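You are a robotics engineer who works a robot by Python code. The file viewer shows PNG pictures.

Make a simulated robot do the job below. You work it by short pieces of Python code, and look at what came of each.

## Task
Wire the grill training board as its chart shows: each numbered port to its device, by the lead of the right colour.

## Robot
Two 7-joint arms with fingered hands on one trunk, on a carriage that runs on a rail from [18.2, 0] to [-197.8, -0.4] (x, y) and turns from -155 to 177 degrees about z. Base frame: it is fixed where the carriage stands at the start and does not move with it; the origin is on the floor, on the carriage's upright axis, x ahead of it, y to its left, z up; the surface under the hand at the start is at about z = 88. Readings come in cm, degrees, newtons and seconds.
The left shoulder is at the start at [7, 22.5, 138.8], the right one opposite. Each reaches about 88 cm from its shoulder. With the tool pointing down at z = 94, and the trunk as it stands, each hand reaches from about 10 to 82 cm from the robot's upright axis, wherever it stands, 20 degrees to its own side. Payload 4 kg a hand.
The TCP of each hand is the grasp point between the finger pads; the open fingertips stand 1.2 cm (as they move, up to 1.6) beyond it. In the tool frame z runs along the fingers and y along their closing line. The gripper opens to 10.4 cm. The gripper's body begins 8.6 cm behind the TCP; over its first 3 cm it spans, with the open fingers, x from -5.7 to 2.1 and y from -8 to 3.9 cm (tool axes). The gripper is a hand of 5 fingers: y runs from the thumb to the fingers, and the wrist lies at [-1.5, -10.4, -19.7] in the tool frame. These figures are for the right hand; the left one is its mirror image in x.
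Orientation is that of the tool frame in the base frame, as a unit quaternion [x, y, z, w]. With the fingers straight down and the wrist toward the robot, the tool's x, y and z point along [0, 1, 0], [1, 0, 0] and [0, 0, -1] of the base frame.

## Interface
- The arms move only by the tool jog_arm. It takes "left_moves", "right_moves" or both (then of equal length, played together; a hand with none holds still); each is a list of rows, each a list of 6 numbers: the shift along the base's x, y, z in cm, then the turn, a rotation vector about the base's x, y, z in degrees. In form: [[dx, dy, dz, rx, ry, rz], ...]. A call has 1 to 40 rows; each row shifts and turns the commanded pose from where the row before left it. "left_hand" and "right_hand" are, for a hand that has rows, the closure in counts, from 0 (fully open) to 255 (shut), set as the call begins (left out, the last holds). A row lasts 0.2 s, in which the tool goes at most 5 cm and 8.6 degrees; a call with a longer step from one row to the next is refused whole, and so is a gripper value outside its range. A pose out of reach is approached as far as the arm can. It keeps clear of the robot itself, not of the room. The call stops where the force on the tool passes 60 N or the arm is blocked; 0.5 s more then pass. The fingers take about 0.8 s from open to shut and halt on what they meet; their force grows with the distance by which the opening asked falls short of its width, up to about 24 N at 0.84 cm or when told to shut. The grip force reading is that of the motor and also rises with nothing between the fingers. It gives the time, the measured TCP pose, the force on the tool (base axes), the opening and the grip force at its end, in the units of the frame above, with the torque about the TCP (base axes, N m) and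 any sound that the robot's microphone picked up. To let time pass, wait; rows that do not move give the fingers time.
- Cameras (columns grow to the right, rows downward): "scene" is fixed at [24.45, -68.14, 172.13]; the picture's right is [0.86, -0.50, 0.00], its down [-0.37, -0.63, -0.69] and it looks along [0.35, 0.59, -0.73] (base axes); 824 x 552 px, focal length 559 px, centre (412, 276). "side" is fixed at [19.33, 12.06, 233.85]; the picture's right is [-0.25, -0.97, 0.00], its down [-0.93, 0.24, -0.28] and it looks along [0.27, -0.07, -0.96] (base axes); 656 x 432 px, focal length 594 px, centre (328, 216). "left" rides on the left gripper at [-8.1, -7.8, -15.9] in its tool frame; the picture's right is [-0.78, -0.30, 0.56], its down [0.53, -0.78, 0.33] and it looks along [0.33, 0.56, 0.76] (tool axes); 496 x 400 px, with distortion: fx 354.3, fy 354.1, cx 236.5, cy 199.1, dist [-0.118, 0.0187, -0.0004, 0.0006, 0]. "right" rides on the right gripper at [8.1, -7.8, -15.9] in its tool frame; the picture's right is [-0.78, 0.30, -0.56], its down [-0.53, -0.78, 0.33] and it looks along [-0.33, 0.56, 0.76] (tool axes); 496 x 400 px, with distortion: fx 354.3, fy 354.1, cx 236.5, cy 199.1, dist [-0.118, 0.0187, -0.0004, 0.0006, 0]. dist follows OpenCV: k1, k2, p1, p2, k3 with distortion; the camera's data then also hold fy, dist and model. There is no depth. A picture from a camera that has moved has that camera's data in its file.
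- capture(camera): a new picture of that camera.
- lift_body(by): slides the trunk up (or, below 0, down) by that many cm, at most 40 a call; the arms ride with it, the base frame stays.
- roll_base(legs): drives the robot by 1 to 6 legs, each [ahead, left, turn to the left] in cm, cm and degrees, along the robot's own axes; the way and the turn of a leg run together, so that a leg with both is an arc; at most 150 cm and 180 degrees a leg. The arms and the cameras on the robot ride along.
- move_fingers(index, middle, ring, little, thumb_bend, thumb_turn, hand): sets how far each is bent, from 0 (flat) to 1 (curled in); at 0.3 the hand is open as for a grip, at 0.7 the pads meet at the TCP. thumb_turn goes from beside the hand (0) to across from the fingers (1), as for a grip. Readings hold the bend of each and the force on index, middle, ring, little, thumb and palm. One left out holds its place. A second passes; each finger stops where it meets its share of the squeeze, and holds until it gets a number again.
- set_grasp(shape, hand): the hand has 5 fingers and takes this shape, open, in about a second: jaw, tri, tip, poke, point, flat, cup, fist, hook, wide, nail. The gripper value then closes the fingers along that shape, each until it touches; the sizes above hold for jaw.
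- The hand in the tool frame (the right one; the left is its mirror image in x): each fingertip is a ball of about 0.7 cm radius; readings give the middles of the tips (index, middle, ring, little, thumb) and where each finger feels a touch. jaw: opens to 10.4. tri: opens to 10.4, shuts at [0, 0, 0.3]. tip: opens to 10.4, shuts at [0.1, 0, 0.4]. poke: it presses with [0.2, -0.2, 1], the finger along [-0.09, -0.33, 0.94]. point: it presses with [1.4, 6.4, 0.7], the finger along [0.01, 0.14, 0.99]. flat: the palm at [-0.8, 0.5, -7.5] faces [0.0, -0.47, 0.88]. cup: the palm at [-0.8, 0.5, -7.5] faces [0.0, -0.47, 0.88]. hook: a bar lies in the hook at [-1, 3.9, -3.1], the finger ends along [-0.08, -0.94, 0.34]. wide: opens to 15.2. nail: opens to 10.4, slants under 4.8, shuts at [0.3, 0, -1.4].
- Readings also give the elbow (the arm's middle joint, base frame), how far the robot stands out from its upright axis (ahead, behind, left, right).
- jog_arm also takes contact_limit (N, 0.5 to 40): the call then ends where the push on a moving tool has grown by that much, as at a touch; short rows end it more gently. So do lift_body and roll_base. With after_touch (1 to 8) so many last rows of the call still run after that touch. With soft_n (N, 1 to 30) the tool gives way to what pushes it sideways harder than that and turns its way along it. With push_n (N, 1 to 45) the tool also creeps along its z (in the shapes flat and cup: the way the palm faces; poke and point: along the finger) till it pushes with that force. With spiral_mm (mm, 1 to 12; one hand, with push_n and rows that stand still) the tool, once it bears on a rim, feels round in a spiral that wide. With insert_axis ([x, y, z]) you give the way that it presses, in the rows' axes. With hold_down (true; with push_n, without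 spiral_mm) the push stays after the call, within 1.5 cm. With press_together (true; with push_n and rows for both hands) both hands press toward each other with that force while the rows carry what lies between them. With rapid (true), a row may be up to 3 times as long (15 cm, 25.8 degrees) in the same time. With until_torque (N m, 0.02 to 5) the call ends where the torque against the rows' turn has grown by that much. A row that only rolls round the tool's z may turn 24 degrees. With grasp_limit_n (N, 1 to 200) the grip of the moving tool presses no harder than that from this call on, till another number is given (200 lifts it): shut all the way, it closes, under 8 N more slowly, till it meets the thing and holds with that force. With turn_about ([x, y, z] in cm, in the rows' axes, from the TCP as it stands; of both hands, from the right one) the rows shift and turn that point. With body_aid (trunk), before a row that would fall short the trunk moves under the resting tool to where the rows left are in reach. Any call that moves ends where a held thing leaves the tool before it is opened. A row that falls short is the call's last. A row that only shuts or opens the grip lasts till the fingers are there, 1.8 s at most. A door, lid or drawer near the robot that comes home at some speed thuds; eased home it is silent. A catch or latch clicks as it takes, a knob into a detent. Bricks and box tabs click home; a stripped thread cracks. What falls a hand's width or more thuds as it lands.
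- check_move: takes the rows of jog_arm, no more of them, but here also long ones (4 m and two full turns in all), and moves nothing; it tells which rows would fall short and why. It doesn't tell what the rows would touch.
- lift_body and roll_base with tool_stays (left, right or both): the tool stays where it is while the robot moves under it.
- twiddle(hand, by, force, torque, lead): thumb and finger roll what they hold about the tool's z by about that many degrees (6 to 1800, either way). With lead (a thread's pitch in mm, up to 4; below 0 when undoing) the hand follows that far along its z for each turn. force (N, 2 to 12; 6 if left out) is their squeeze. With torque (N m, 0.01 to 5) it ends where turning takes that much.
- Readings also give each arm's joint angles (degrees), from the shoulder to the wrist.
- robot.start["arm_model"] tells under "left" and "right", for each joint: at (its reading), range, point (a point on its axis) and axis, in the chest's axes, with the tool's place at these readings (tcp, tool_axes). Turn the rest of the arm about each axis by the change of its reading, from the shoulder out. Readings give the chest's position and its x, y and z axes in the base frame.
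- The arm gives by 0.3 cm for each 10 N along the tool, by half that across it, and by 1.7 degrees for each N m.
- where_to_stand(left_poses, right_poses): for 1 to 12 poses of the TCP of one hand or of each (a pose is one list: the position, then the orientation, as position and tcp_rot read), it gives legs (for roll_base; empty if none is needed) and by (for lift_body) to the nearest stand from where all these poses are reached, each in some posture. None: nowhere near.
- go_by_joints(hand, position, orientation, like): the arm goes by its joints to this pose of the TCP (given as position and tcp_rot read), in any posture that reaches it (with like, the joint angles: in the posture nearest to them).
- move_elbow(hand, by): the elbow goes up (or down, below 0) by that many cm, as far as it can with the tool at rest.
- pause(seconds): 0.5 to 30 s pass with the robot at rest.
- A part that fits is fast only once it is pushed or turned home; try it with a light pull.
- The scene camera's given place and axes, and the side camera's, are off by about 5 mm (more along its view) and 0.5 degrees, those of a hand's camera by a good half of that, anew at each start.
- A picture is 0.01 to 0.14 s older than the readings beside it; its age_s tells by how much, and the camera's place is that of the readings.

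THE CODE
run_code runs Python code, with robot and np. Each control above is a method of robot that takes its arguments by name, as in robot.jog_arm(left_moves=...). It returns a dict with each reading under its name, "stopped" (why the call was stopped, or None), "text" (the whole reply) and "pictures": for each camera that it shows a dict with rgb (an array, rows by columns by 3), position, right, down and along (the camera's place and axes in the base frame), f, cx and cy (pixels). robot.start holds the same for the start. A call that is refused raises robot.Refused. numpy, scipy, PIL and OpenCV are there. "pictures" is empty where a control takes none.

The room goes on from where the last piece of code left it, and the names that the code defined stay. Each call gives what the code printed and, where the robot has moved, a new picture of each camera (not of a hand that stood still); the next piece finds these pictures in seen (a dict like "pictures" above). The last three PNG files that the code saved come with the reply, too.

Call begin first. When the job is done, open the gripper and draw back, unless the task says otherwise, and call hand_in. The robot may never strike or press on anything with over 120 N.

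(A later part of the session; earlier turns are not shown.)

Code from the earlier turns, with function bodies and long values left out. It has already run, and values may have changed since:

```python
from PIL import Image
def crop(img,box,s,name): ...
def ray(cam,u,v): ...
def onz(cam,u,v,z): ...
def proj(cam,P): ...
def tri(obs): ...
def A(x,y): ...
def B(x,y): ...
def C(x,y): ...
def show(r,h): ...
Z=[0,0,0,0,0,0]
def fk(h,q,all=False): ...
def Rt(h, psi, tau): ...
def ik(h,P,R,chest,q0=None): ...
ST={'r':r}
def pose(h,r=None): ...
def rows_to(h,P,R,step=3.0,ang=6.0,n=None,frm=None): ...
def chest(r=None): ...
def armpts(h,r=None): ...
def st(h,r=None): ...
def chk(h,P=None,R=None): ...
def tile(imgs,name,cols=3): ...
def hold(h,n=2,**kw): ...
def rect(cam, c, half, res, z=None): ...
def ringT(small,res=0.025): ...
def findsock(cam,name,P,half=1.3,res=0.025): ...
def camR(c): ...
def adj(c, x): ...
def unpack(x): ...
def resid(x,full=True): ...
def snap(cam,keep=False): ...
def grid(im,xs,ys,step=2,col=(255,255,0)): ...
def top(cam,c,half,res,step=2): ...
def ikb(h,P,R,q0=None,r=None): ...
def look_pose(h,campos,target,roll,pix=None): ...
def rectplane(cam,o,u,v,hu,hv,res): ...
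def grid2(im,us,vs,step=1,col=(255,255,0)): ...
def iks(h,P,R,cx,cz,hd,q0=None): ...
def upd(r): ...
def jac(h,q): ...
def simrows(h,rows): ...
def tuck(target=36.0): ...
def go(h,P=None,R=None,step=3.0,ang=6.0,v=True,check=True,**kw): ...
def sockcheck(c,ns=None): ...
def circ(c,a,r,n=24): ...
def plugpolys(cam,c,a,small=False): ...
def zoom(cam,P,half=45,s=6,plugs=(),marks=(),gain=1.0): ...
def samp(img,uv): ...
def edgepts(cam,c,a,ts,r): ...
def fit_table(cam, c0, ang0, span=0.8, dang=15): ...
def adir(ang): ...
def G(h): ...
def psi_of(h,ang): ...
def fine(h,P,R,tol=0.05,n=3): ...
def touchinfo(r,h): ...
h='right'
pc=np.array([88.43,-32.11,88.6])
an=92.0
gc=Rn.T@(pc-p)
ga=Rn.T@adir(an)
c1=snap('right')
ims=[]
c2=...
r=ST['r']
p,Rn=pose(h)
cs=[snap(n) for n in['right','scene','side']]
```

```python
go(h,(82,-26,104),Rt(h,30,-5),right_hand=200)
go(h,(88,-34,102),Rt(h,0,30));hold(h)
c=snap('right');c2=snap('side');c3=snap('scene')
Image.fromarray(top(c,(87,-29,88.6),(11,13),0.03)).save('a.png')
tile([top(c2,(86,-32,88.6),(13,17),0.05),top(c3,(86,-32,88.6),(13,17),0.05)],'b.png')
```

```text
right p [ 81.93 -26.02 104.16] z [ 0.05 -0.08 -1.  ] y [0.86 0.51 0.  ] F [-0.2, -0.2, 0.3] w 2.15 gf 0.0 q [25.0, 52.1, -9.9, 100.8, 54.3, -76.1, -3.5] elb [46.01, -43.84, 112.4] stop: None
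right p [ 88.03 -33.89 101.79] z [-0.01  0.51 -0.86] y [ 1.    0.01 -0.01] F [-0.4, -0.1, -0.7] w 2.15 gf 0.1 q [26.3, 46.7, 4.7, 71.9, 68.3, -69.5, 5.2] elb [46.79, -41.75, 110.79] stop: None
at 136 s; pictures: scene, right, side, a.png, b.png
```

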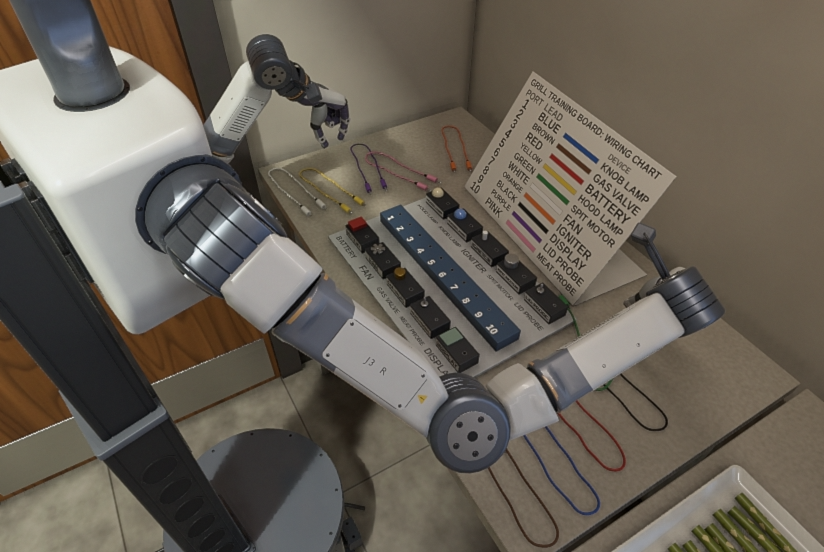

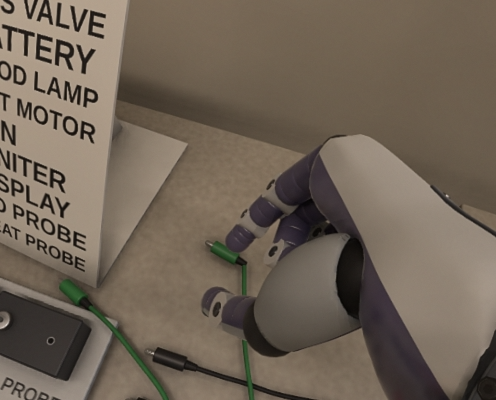

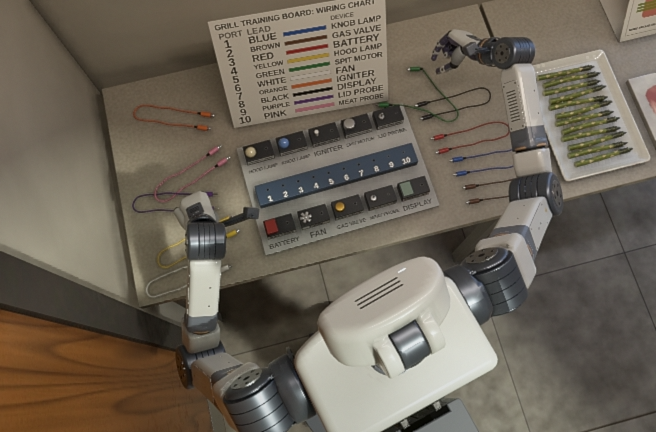

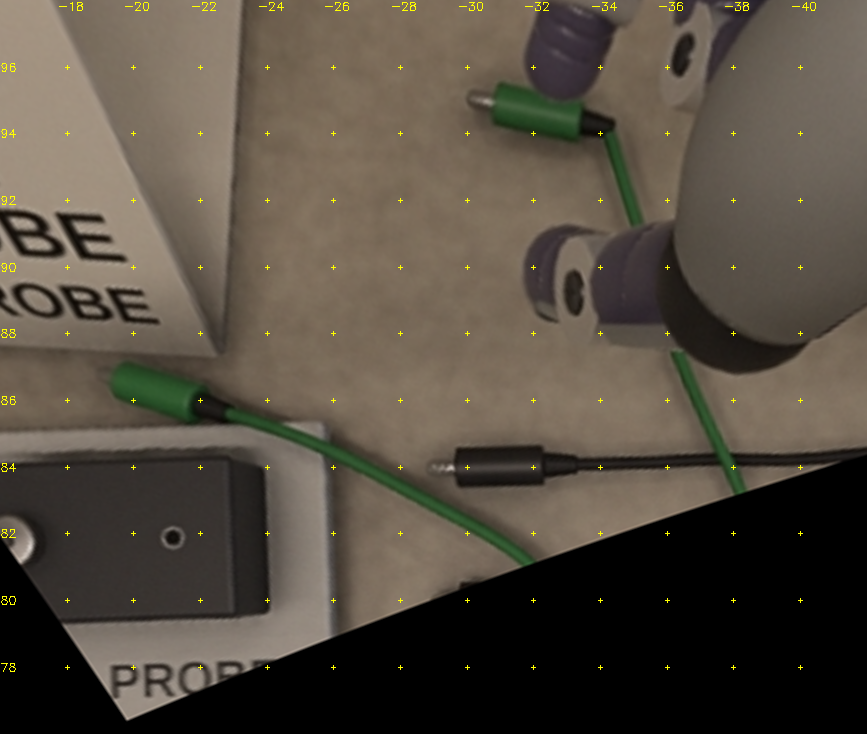

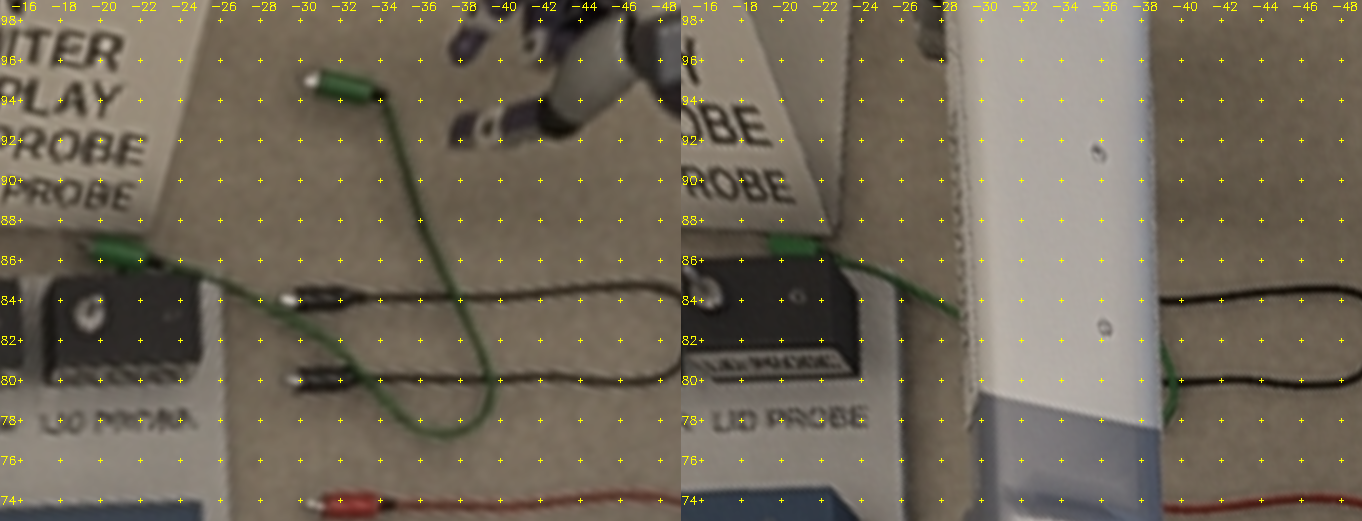

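```python
def G(h): return np.array([0.0,0,0.55])
def pick(h,pc,an,tau=40,back=0.0,press=3.0,lim=200,opening=200,v=True):
    R=Rt(h,psi_of(h,an),tau);a=adir(an);P=pc-a*back-R@G(h)
    go(h,P+[0,0,2.2],R,step=2,v=False,**{h+'_hand':opening});fine(h,P+[0,0,0.8],R)
    p,Rn=pose(h);e=P-p
    r=upd(robot.jog_arm(**{h+'_moves':[[0,0,-0.45,0,0,0],Z,Z]}))
    for k in range(12):
        if r[h+'_mean force'][2]>press: break
        r=upd(robot.jog_arm(**{h+'_moves':[[0,0,-0.09,0,0,0],Z,Z,Z]}))
    p,Rn=pose(h)
    if v: print('down at',p,'err',(p-P),touchinfo(r,h))
    r=upd(robot.jog_arm(**{h+'_moves':[Z]*7,h+'_hand':255},grasp_limit_n=lim))
    p,Rn=pose(h)
    if v: print('shut',r[h+'_grip_width'],r[h+'_grip_force'],touchinfo(r,h),r[h+'_fingertips'][0],r[h+'_fingertips'][4])
    return Rn.T@(pc-p),Rn.T@a
go(h,(93,-38,96),Rt(h,-9,40));hold(h)
c=snap('right');pc,an,sc_=fit_table(c,np.array([94.65,-32.1,88.6]),81,0.4,8);print(pc,an,sc_)
ims=[zoom(c,pc,50,4,[(pc,adir(an))])]
gc,ga=pick(h,pc,an)
print(gc,ga)
def inhand(h,gc,ga,half=50,s=4,small=False):
    c=snap(h);p,Rn=pose(h);r=ST['r']
    print('w',r[h+'_grip_width'],'gf',r[h+'_grip_force'],r.get(h+'_touch'),r[h+'_finger forces'],r.get(h+'_mean force'),r[h+'_moment'])
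    return zoom(c,p+Rn@gc,half,s,[(p+Rn@gc,Rn@ga,small)])
ims.append(inhand(h,gc,ga))
r=upd(robot.jog_arm(right_moves=[[0,0,0.5,0,0,0]]*3+[Z]*2));ims.append(inhand(h,gc,ga))
for k in range(3):
    upd(robot.pause(seconds=8));ims.append(inhand(h,gc,ga))
tile(ims,'a.png')
```

```text
right p [ 93.09 -38.14  96.1 ] z [ 0.1   0.63 -0.77] y [ 0.99 -0.15 -0.  ] F [-0.3, 0.3, 0.4] w 2.15 gf 0.1 q [36.2, 41.4, 6.6, 44.4, 72.0, -60.9, -8.2] elb [50.75, -38.98, 111.46] stop: None
[ 94.71 -32.35  88.6 ] 77.81154440350952 271.35833740234375
down at [ 94.8  -32.69  89.33] err [0.17 0.   0.31] {'right_mean force': [0.63, -0.13, 4.76], 'right_finger forces': [0.0, 0.0, 0.1, 0.0, 4.3, 0.1], 'right_touch': [None, None, None, None, [-0.53, -2.1, 1.19]]}
shut 0.39 23.9 {'right_mean force': [-0.84, -0.01, 4.38], 'right_finger forces': [19.8, 0.0, 0.1, 0.1, 22.3, 0.1], 'right_touch': [[0.01, 0.45, 0.62], None, None, None, [0.15, -0.62, 0.39]]} [0.12, 0.67, 0.42] [0.18, -1.04, 0.35]
[-0.08  0.05  0.79] [ 0.77 -0.    0.64]
w 0.39 gf 23.9 [[0.01, 0.45, 0.62], None, None, None, [0.15, -0.62, 0.39]] [19.8, 0.0, 0.1, 0.1, 22.3, 0.1] [-0.84, -0.01, 4.38] [0.02, 0.02, 0.0]
  >> stopped in row 5 (right hand): the held thing left the tool; the commanded pose is now the measured one
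w 0.01 gf 23.0 None [0.0, 0.0, 0.0, 0.1, 0.0, 0.0] [-0.68, -0.31, 0.53] [0.01, -0.01, 0.0]
w 0.01 gf 23.9 None [0.0, 0.0, 0.1, 0.1, 0.1, 0.0] [0.04, 0.08, 0.07] [0.01, 0.01, 0.02]
w 0.01 gf 23.9 None [0.0, 0.0, 0.0, 0.0, 0.1, 0.0] [0.03, -0.02, -0.08] [0.02, -0.01, 0.0]
w 0.01 gf 23.8 None [0.0, 0.1, 0.1, 0.0, 0.0, 0.1] [-0.04, -0.05, 0.03] [0.04, 0.02, 0.01]
at 174 s; pictures: scene, right, side, a.png
```

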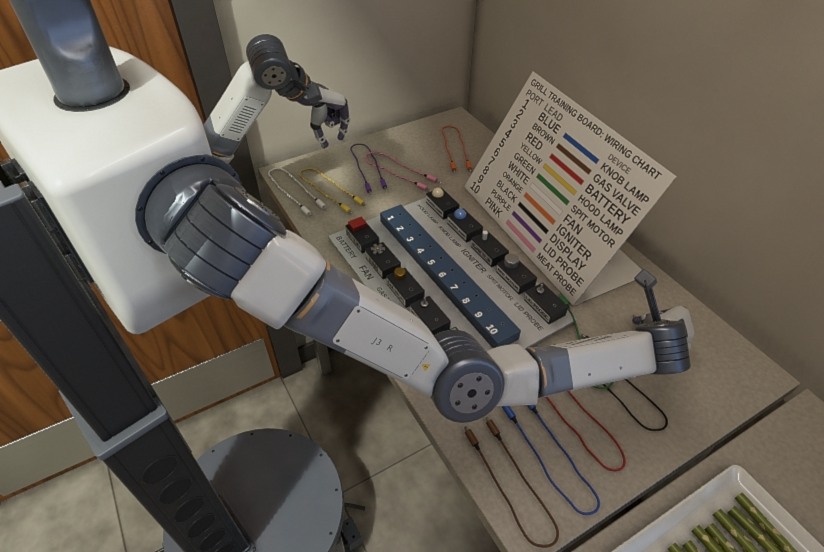

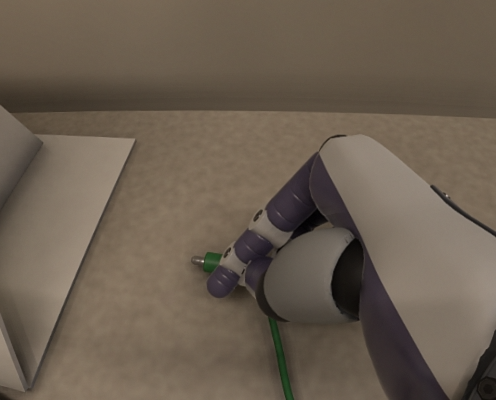

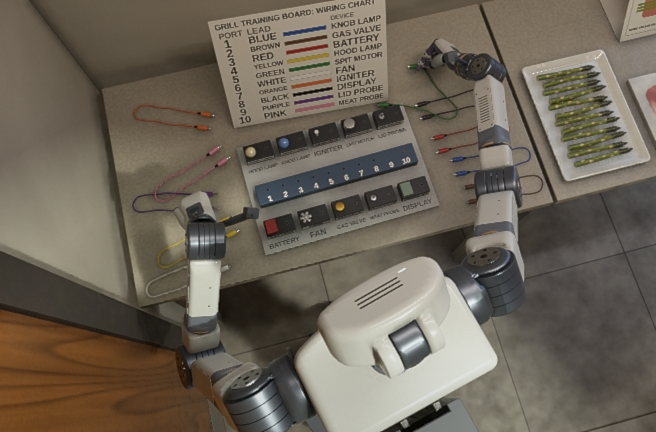

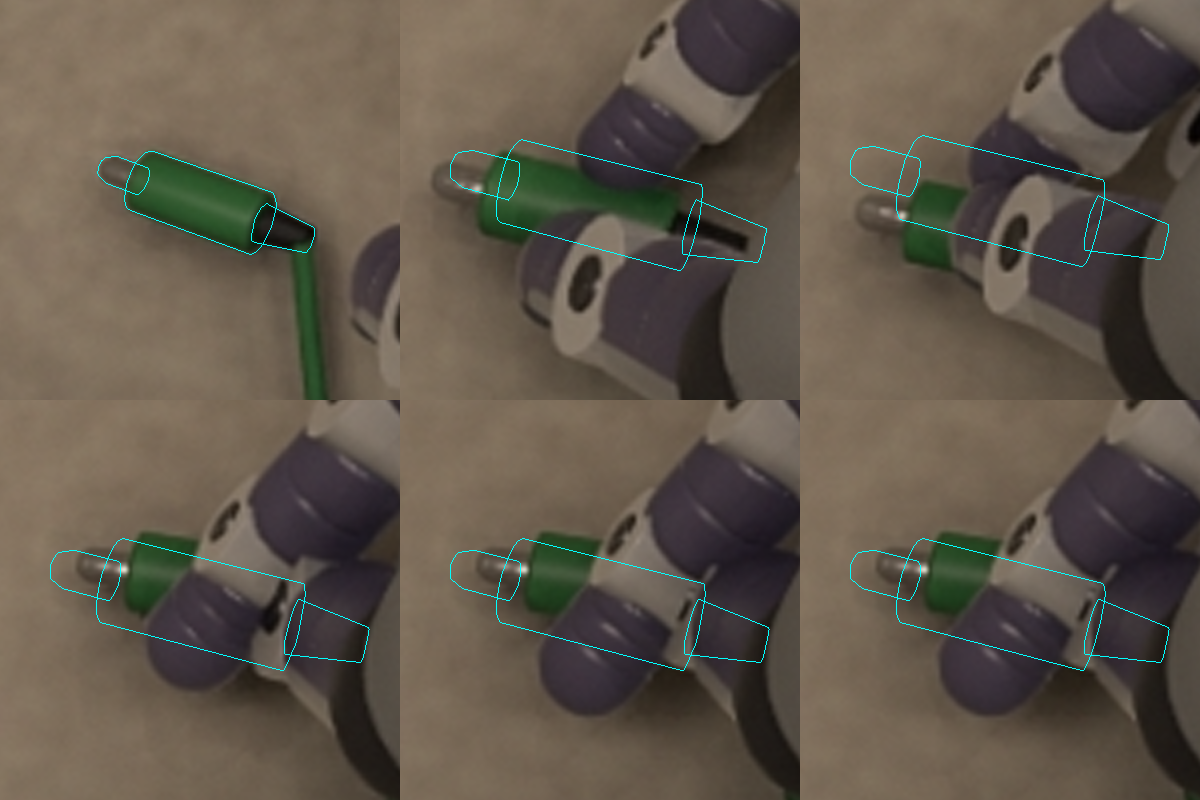

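```python
go(h,pose(h)[0]+[0,0,3],None,right_hand=150,v=False)
upd(robot.set_grasp(shape='tip',hand='right'))
go(h,(93,-38,96),Rt(h,-9,40),right_hand=200);hold(h,3);print(ST['r']['right_fingertips'])
c=snap('right');pc,an,sc_=fit_table(c,np.array([94.65,-32.3,88.6]),78,1.0,20);print(pc,an,sc_)
ims=[zoom(c,pc,50,4,[(pc,adir(an))])]
gc,ga=pick(h,pc,an,lim=5,press=2.5)
print(gc,ga)
ims.append(inhand(h,gc,ga))
r=upd(robot.jog_arm(right_moves=[[0,0,0.5,0,0,0]]*3+[Z]*2));ims.append(inhand(h,gc,ga))
for k in range(3):
    upd(robot.pause(seconds=8));ims.append(inhand(h,gc,ga))
tile(ims,'a.png')
```

```text
right p [ 93.03 -37.95  96.05] z [ 0.1   0.63 -0.77] y [ 0.99 -0.15  0.  ] F [-0.5, 0.2, -0.4] w 4.95 gf 0.1 q [35.5, 41.1, 7.3, 45.4, 71.6, -61.0, -7.8] elb [50.63, -38.61, 111.21] stop: None
[[-0.03, 1.8, 0.37], [-0.89, -0.34, -4.69], [-2.52, -0.76, -5.53], [-3.75, -0.77, -6.25], [0.07, -1.88, 0.32]]
[ 95.56 -32.47  88.6 ] 84.11323161661669 261.1998596191406
down at [ 95.64 -32.78  89.17] err [0.12 0.05 0.15] {'right_mean force': [0.56, 0.17, 3.74], 'right_finger forces': [1.5, 0.0, 0.1, 0.0, 2.8, 0.0], 'right_touch': [[-0.52, 1.87, 1.09], None, None, None, [-0.49, -2.13, 1.1]]}
shut 0.63 5.4 {'right_mean force': [-0.51, -0.24, 4.0], 'right_finger forces': [4.8, 0.0, 0.1, 0.0, 8.1, 0.1], 'right_touch': [[0.0, 0.41, 0.54], None, None, None, [-0.1, -1.15, 0.83]]} [0.05, 0.91, 0.43] [0.24, -1.32, 0.28]
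[-0.12 -0.03  0.68] [ 0.76 -0.    0.64]
w 0.63 gf 5.4 [[0.0, 0.41, 0.54], None, None, None, [-0.1, -1.15, 0.83]] [4.8, 0.0, 0.1, 0.0, 8.1, 0.1] [-0.51, -0.24, 4.0] [0.0, 0.07, -0.02]
w 0.37 gf 3.1 [[0.08, 0.28, 0.59], None, None, None, [0.0, -0.74, 0.52]] [3.0, 0.0, 0.1, 0.0, 3.1, 0.0] [0.1, 0.05, -0.09] [0.02, 0.05, -0.01]
w 0.56 gf 2.6 [[0.0, 0.37, 0.62], None, None, None, [-0.04, -0.75, 0.49]] [2.9, 0.0, 0.1, 0.0, 2.8, 0.0] [0.03, 0.04, -0.01] [-0.02, 0.01, -0.02]
w 0.56 gf 3.4 [[0.01, 0.49, 0.61], None, None, None, [0.03, -0.77, 0.46]] [2.9, 0.0, 0.0, 0.1, 2.7, 0.1] [-0.1, -0.04, -0.18] [0.0, 0.02, 0.03]
w 0.56 gf 2.8 [[0.07, 0.41, 0.61], None, None, None, [-0.02, -0.84, 0.5]] [2.9, 0.1, 0.0, 0.0, 2.8, 0.0] [0.09, -0.03, -0.19] [0.0, -0.02, -0.01]
at 215 s; pictures: scene, right, side, a.png
```

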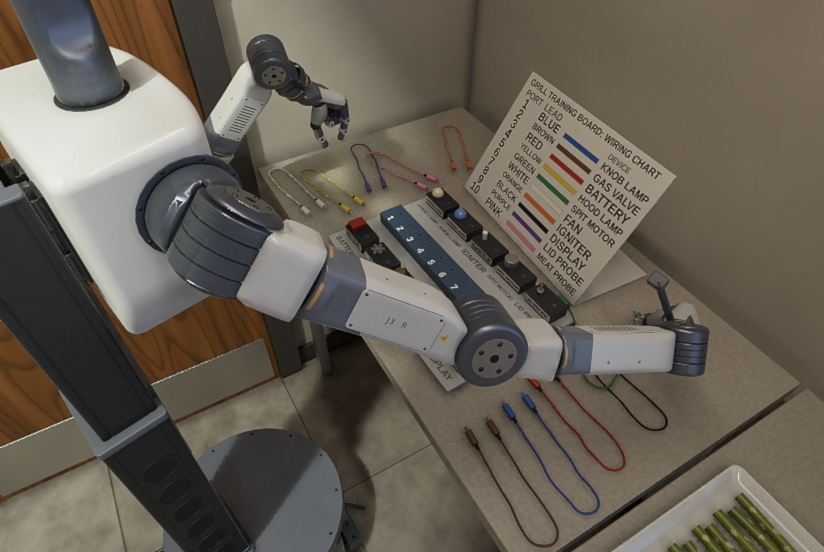

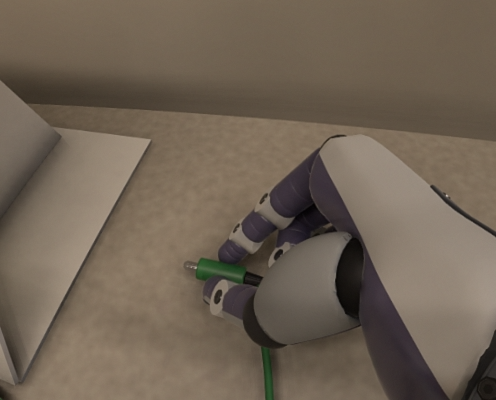

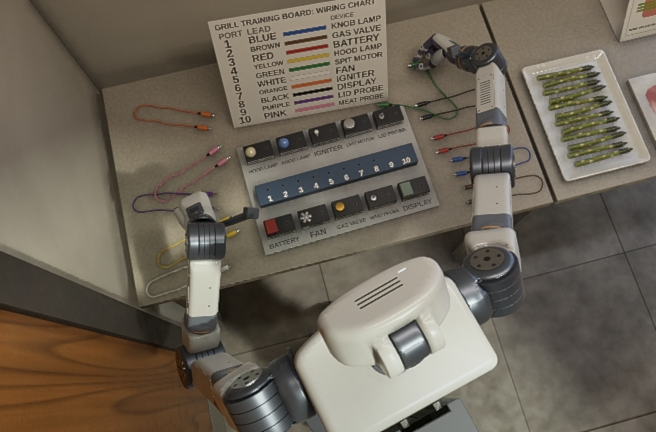

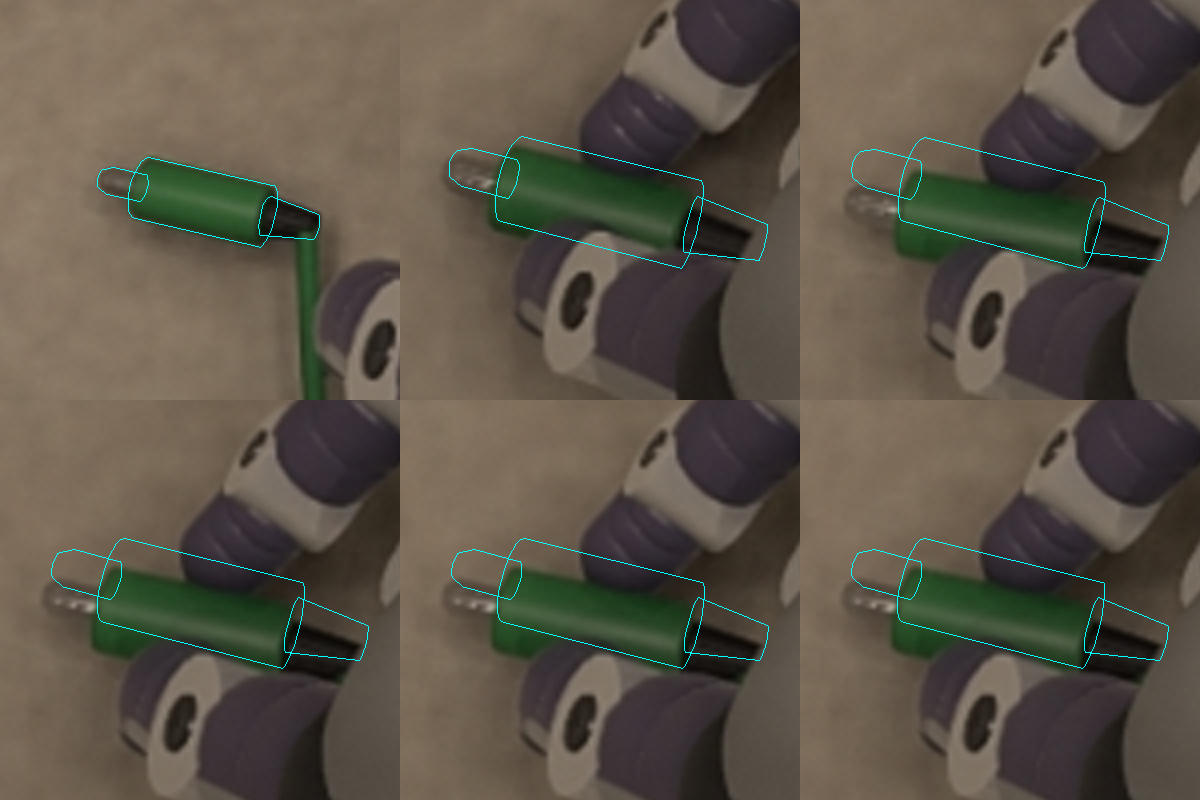

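```python
r=hold(h,5,right_hand=255,grasp_limit_n=6);ims=[inhand(h,gc,ga)]
tops=[]
for P in [(93,-40,91),(91,-47,91)]:
    go(h,P,None,step=1.2);hold(h);ims.append(inhand(h,gc,ga))
    tops.append(top(snap('side'),(86,-35,88.6),(14,20),0.06,4));tops.append(top(snap('scene'),(86,-35,88.6),(14,20),0.06,4))
tile(ims,'a.png');tile(tops,'b.png',2)
```

```text
w 0.56 gf 3.0 [[0.02, 0.46, 0.64], None, None, None, [-0.08, -0.75, 0.43]] [2.9, 0.0, 0.1, 0.1, 2.8, 0.1] [0.14, -0.09, -0.1] [0.0, 0.01, -0.03]
right p [ 92.92 -39.89  91.03] z [ 0.07  0.64 -0.77] y [ 0.99 -0.1   0.  ] F [0.5, -0.6, 0.0] w 0.56 gf 2.7 q [49.8, 40.1, 7.9, 14.9, 73.8, -60.1, -32.7] elb [54.74, -37.39, 115.58] stop: None
w 0.56 gf 2.9 [[0.03, 0.46, 0.63], None, None, None, [-0.05, -0.82, 0.48]] [2.8, 0.0, 0.0, 0.0, 2.8, 0.1] [0.04, -0.03, 0.18] [0.03, 0.0, 0.02]
right hand would fall short: row 1, 2 (row 1: the arm is stretched; short by 2.9 cm and 0.0 degrees; the last pose is in reach with the trunk moved by -10.0 cm; with body_aid the robot looks for a place from which the rows are in reach)
Traceback (most recent call last):
  File "code30", line 5, in <module>
    go(h,P,None,step=1.2);hold(h);ims.append(inhand(h,gc,ga))
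    ~~^^^^^^^^^^^^^^^^^^^
  File "code19", line 34, in go
    print(c['text'].split('\n')[0]);raise RuntimeError('would fall short')
                                    ^^^^^^^^^^^^^^^^^^^^^^^^^^^^^^^^^^^^^^
RuntimeError: would fall short
at 219 s; pictures: scene, right, side
```

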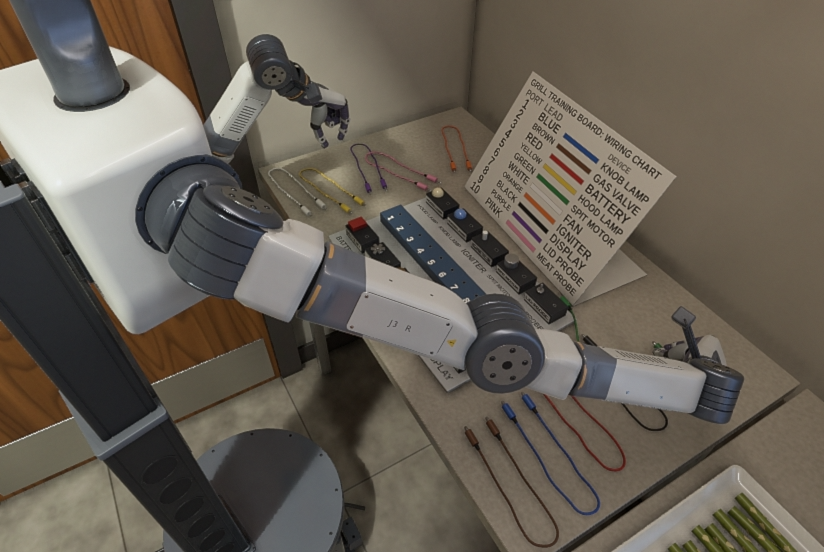

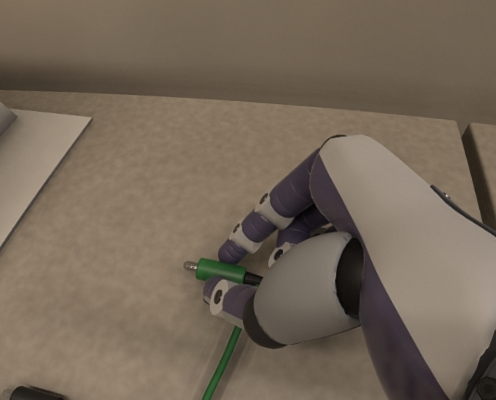

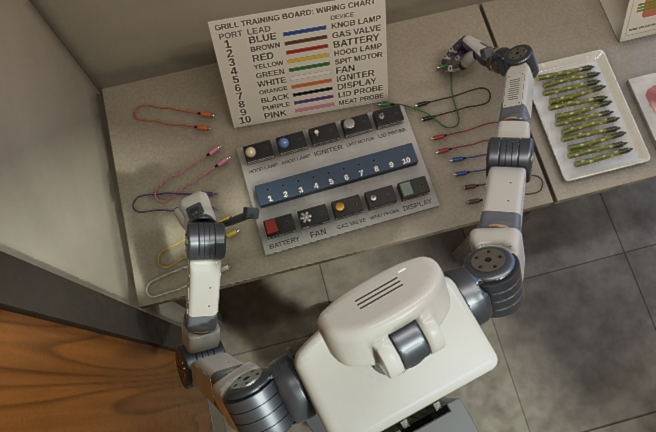

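```python
ims=[]
for P,psi,tau in [((91,-41,92),0,20),((90,-42,92),15,0),((90,-43,92.5),30,-20),((90,-44,92.5),45,-35),((90,-45,92.5),55,-50)]:
    r=go(h,P,Rt(h,psi,tau),step=1.2,ang=4,v=False);hold(h);ims.append(inhand(h,gc,ga))
    if r['stopped']: break
tile(ims,'a.png')
tile([top(snap('side'),(86,-35,88.6),(14,20),0.06,4),top(snap('scene'),(86,-35,88.6),(14,20),0.06,4)],'b.png',2)
```

```text
w 0.56 gf 3.3 [[0.02, 0.38, 0.58], None, None, None, [0.03, -0.87, 0.48]] [2.9, 0.0, 0.1, 0.0, 2.9, 0.1] [0.27, 0.29, -0.08] [0.02, -0.01, -0.01]
w 0.4 gf 2.8 [[-0.05, 0.46, 0.6], None, None, None, [0.04, -0.69, 0.51]] [3.0, 0.0, 0.1, 0.1, 3.3, 0.0] [-0.09, 0.08, -0.57] [0.01, 0.0, -0.01]
w 0.4 gf 2.9 [[0.02, 0.46, 0.66], None, None, None, [0.02, -0.73, 0.55]] [3.1, 0.1, 0.1, 0.1, 3.3, 0.0] [-0.31, -0.12, 0.11] [0.0, -0.01, 0.01]
w 0.4 gf 2.7 [[-0.01, 0.4, 0.62], None, None, None, [-0.07, -0.63, 0.52]] [3.1, 0.1, 0.0, 0.1, 3.4, 0.1] [0.03, 0.18, -0.3] [0.02, 0.03, 0.01]
w 0.4 gf 2.5 [[0.06, 0.44, 0.59], None, None, None, [0.04, -0.69, 0.58]] [3.2, 0.0, 0.0, 0.0, 3.3, 0.0] [0.04, 0.16, -0.7] [0.01, 0.0, 0.0]
at 230 s; pictures: scene, right, side, a.png, b.png
```

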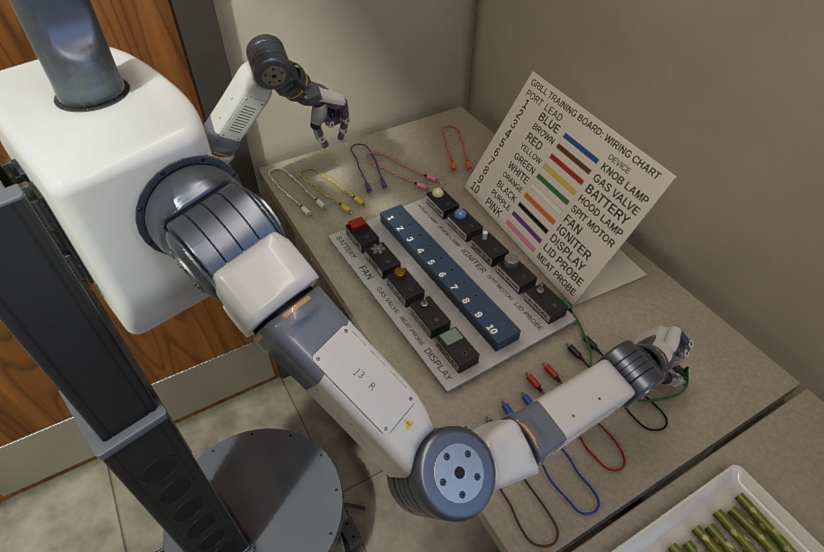

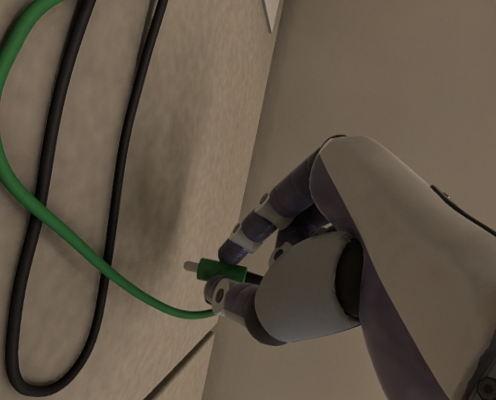

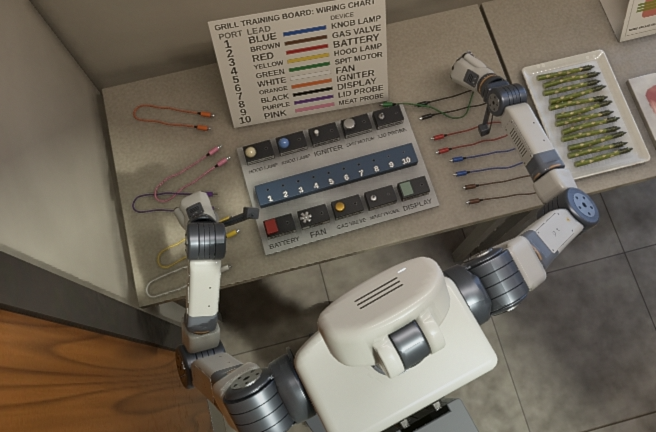

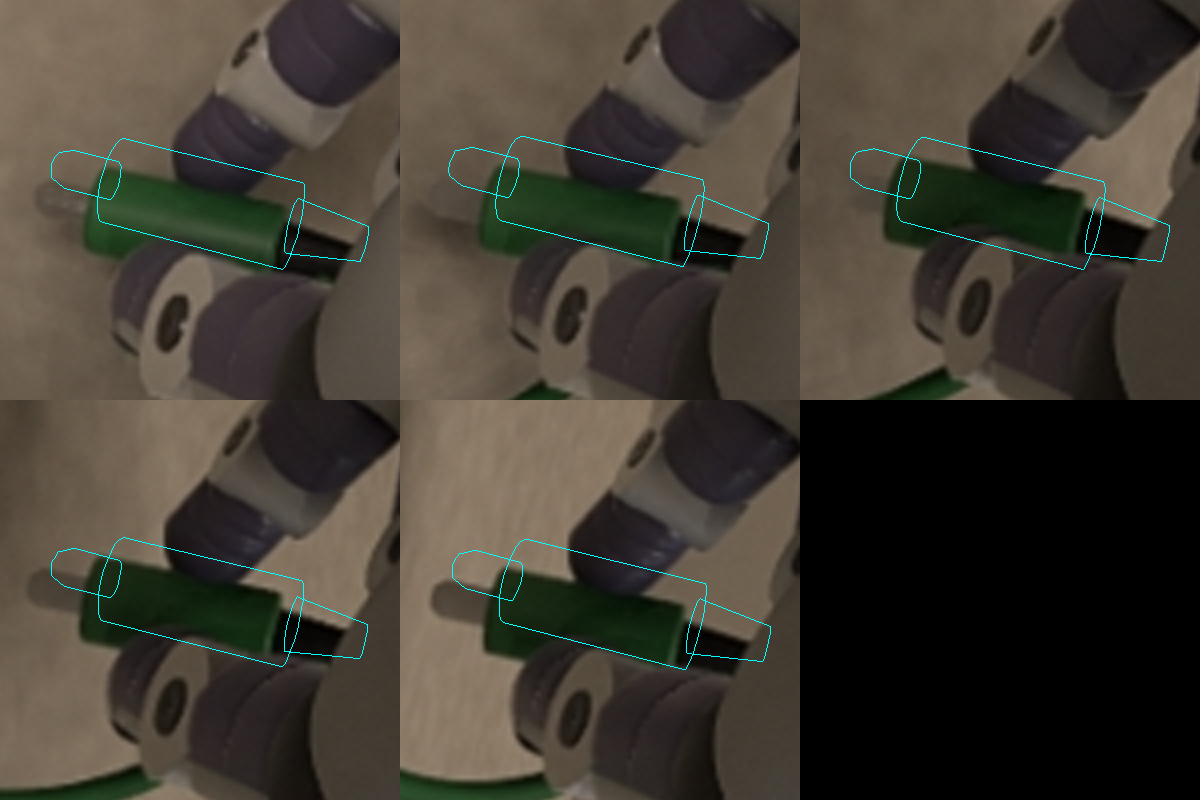

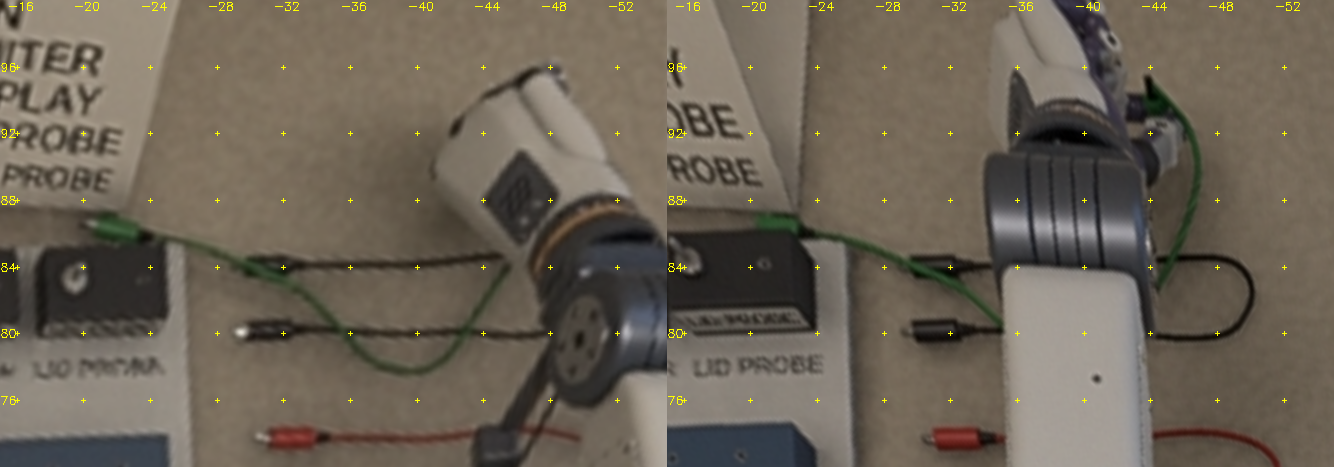

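```python
ims=[];tops=[]
for P,psi,tau in [((92,-52,94),55,-45),((94,-58,95),55,-45),((95,-62,96),55,-45)]:
    r=go(h,P,Rt(h,psi,tau),step=1.2,ang=4,v=False);hold(h);ims.append(inhand(h,gc,ga))
    tops.append(top(snap('side'),(86,-40,88.6),(14,24),0.08,4));tops.append(top(snap('scene'),(86,-40,88.6),(14,24),0.08,4))
    if r['stopped']: break
tile(ims,'a.png');tile(tops,'b.png',2)
```

```text
w 0.4 gf 3.2 [[-0.07, 0.39, 0.59], None, None, None, [-0.1, -0.78, 0.49]] [3.2, 0.0, 0.0, 0.0, 3.2, 0.0] [0.01, -0.23, -0.02] [-0.04, 0.01, 0.01]
w 0.35 gf 3.1 [[-0.02, 0.46, 0.63], None, None, None, [-0.1, -0.63, 0.54]] [3.1, 0.1, 0.0, 0.0, 3.3, 0.0] [0.19, 0.07, -0.32] [0.0, 0.03, -0.01]
right hand would fall short: row 1 (row 1: the arm is stretched; short by 2.6 cm and 0.0 degrees; the last pose is in reach with the trunk moved by -10.0 cm; with body_aid the robot looks for a place from which the rows are in reach)
Traceback (most recent call last):
  File "code32", line 4, in <module>
    r=go(h,P,Rt(h,psi,tau),step=1.2,ang=4,v=False);hold(h);ims.append(inhand(h,gc,ga))
  File "code19", line 34, in go
    print(c['text'].split('\n')[0]);raise RuntimeError('would fall short')
                                    ^^^^^^^^^^^^^^^^^^^^^^^^^^^^^^^^^^^^^^
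RuntimeError: would fall short
at 235 s; pictures: scene, right, side
```

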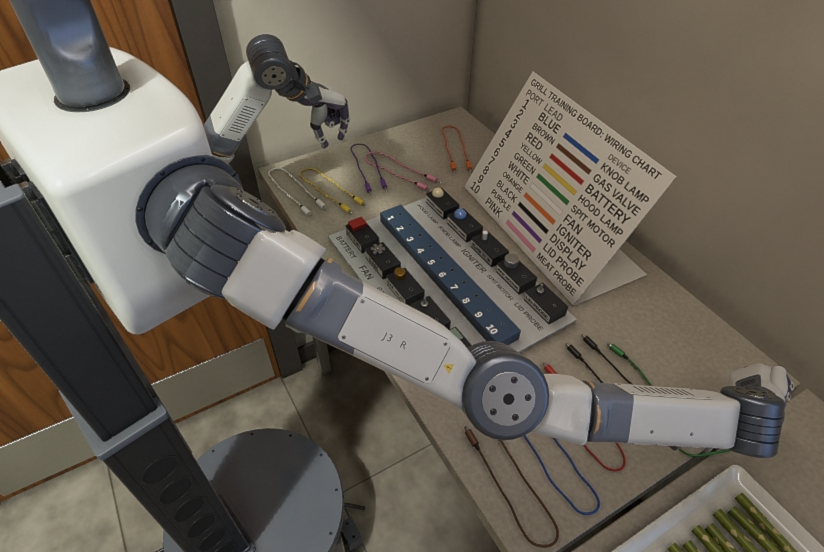

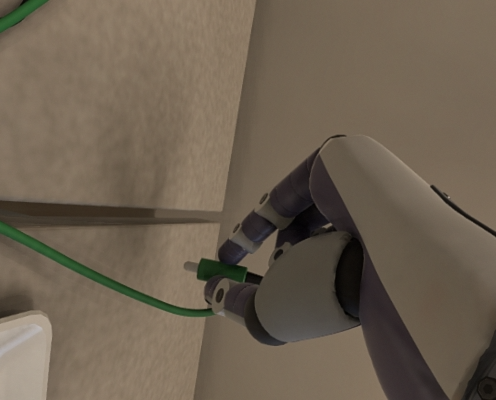

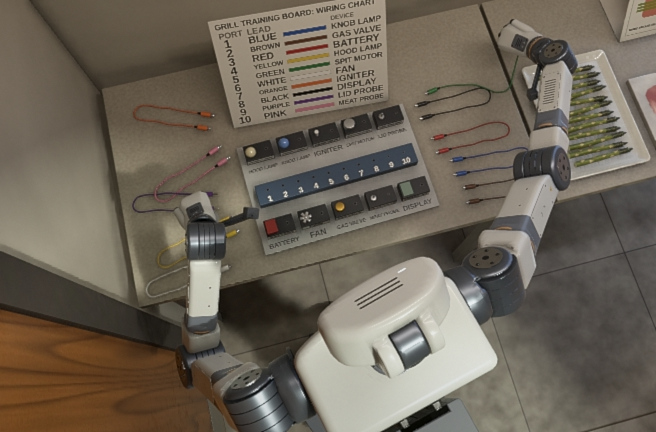

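```python
ims=[];tops=[]
for P,psi,tau in [((92,-46,99),55,-45),((88,-34,102),55,-45),((83,-23,101),60,-50),((81.3,-14,97.5),60,-50)]:
    r=go(h,P,Rt(h,psi,tau),step=1.2,ang=4,v=False);hold(h);ims.append(inhand(h,gc,ga))
    tops.append(top(snap('side'),(84,-32,88.6),(16,24),0.09,4));tops.append(top(snap('scene'),(84,-32,88.6),(16,24),0.09,4))
    if r['stopped']: break
tile(ims,'a.png',4);tile(tops,'b.png',2)
```

```text
w 0.35 gf 2.4 [[0.03, 0.4, 0.62], None, None, None, [0.02, -0.7, 0.49]] [3.0, 0.0, 0.1, 0.1, 3.1, 0.0] [0.22, -0.12, -0.29] [-0.03, 0.01, 0.01]
w 0.35 gf 2.9 [[-0.03, 0.39, 0.55], None, None, None, [-0.04, -0.7, 0.52]] [3.0, 0.1, 0.0, 0.0, 2.9, 0.0] [0.19, -0.38, -0.05] [0.02, 0.03, 0.03]
w 0.35 gf 3.0 [[-0.05, 0.35, 0.56], None, None, None, [0.0, -0.71, 0.51]] [2.9, 0.0, 0.0, 0.1, 3.0, 0.0] [-0.21, -0.24, 0.2] [-0.02, 0.03, 0.01]
w 0.35 gf 3.1 [[-0.02, 0.4, 0.56], None, None, None, [0.02, -0.72, 0.55]] [2.9, 0.0, 0.1, 0.0, 2.9, 0.1] [-0.26, -0.34, -0.53] [0.0, -0.02, -0.01]
at 250 s; pictures: scene, right, side, a.png, b.png
```

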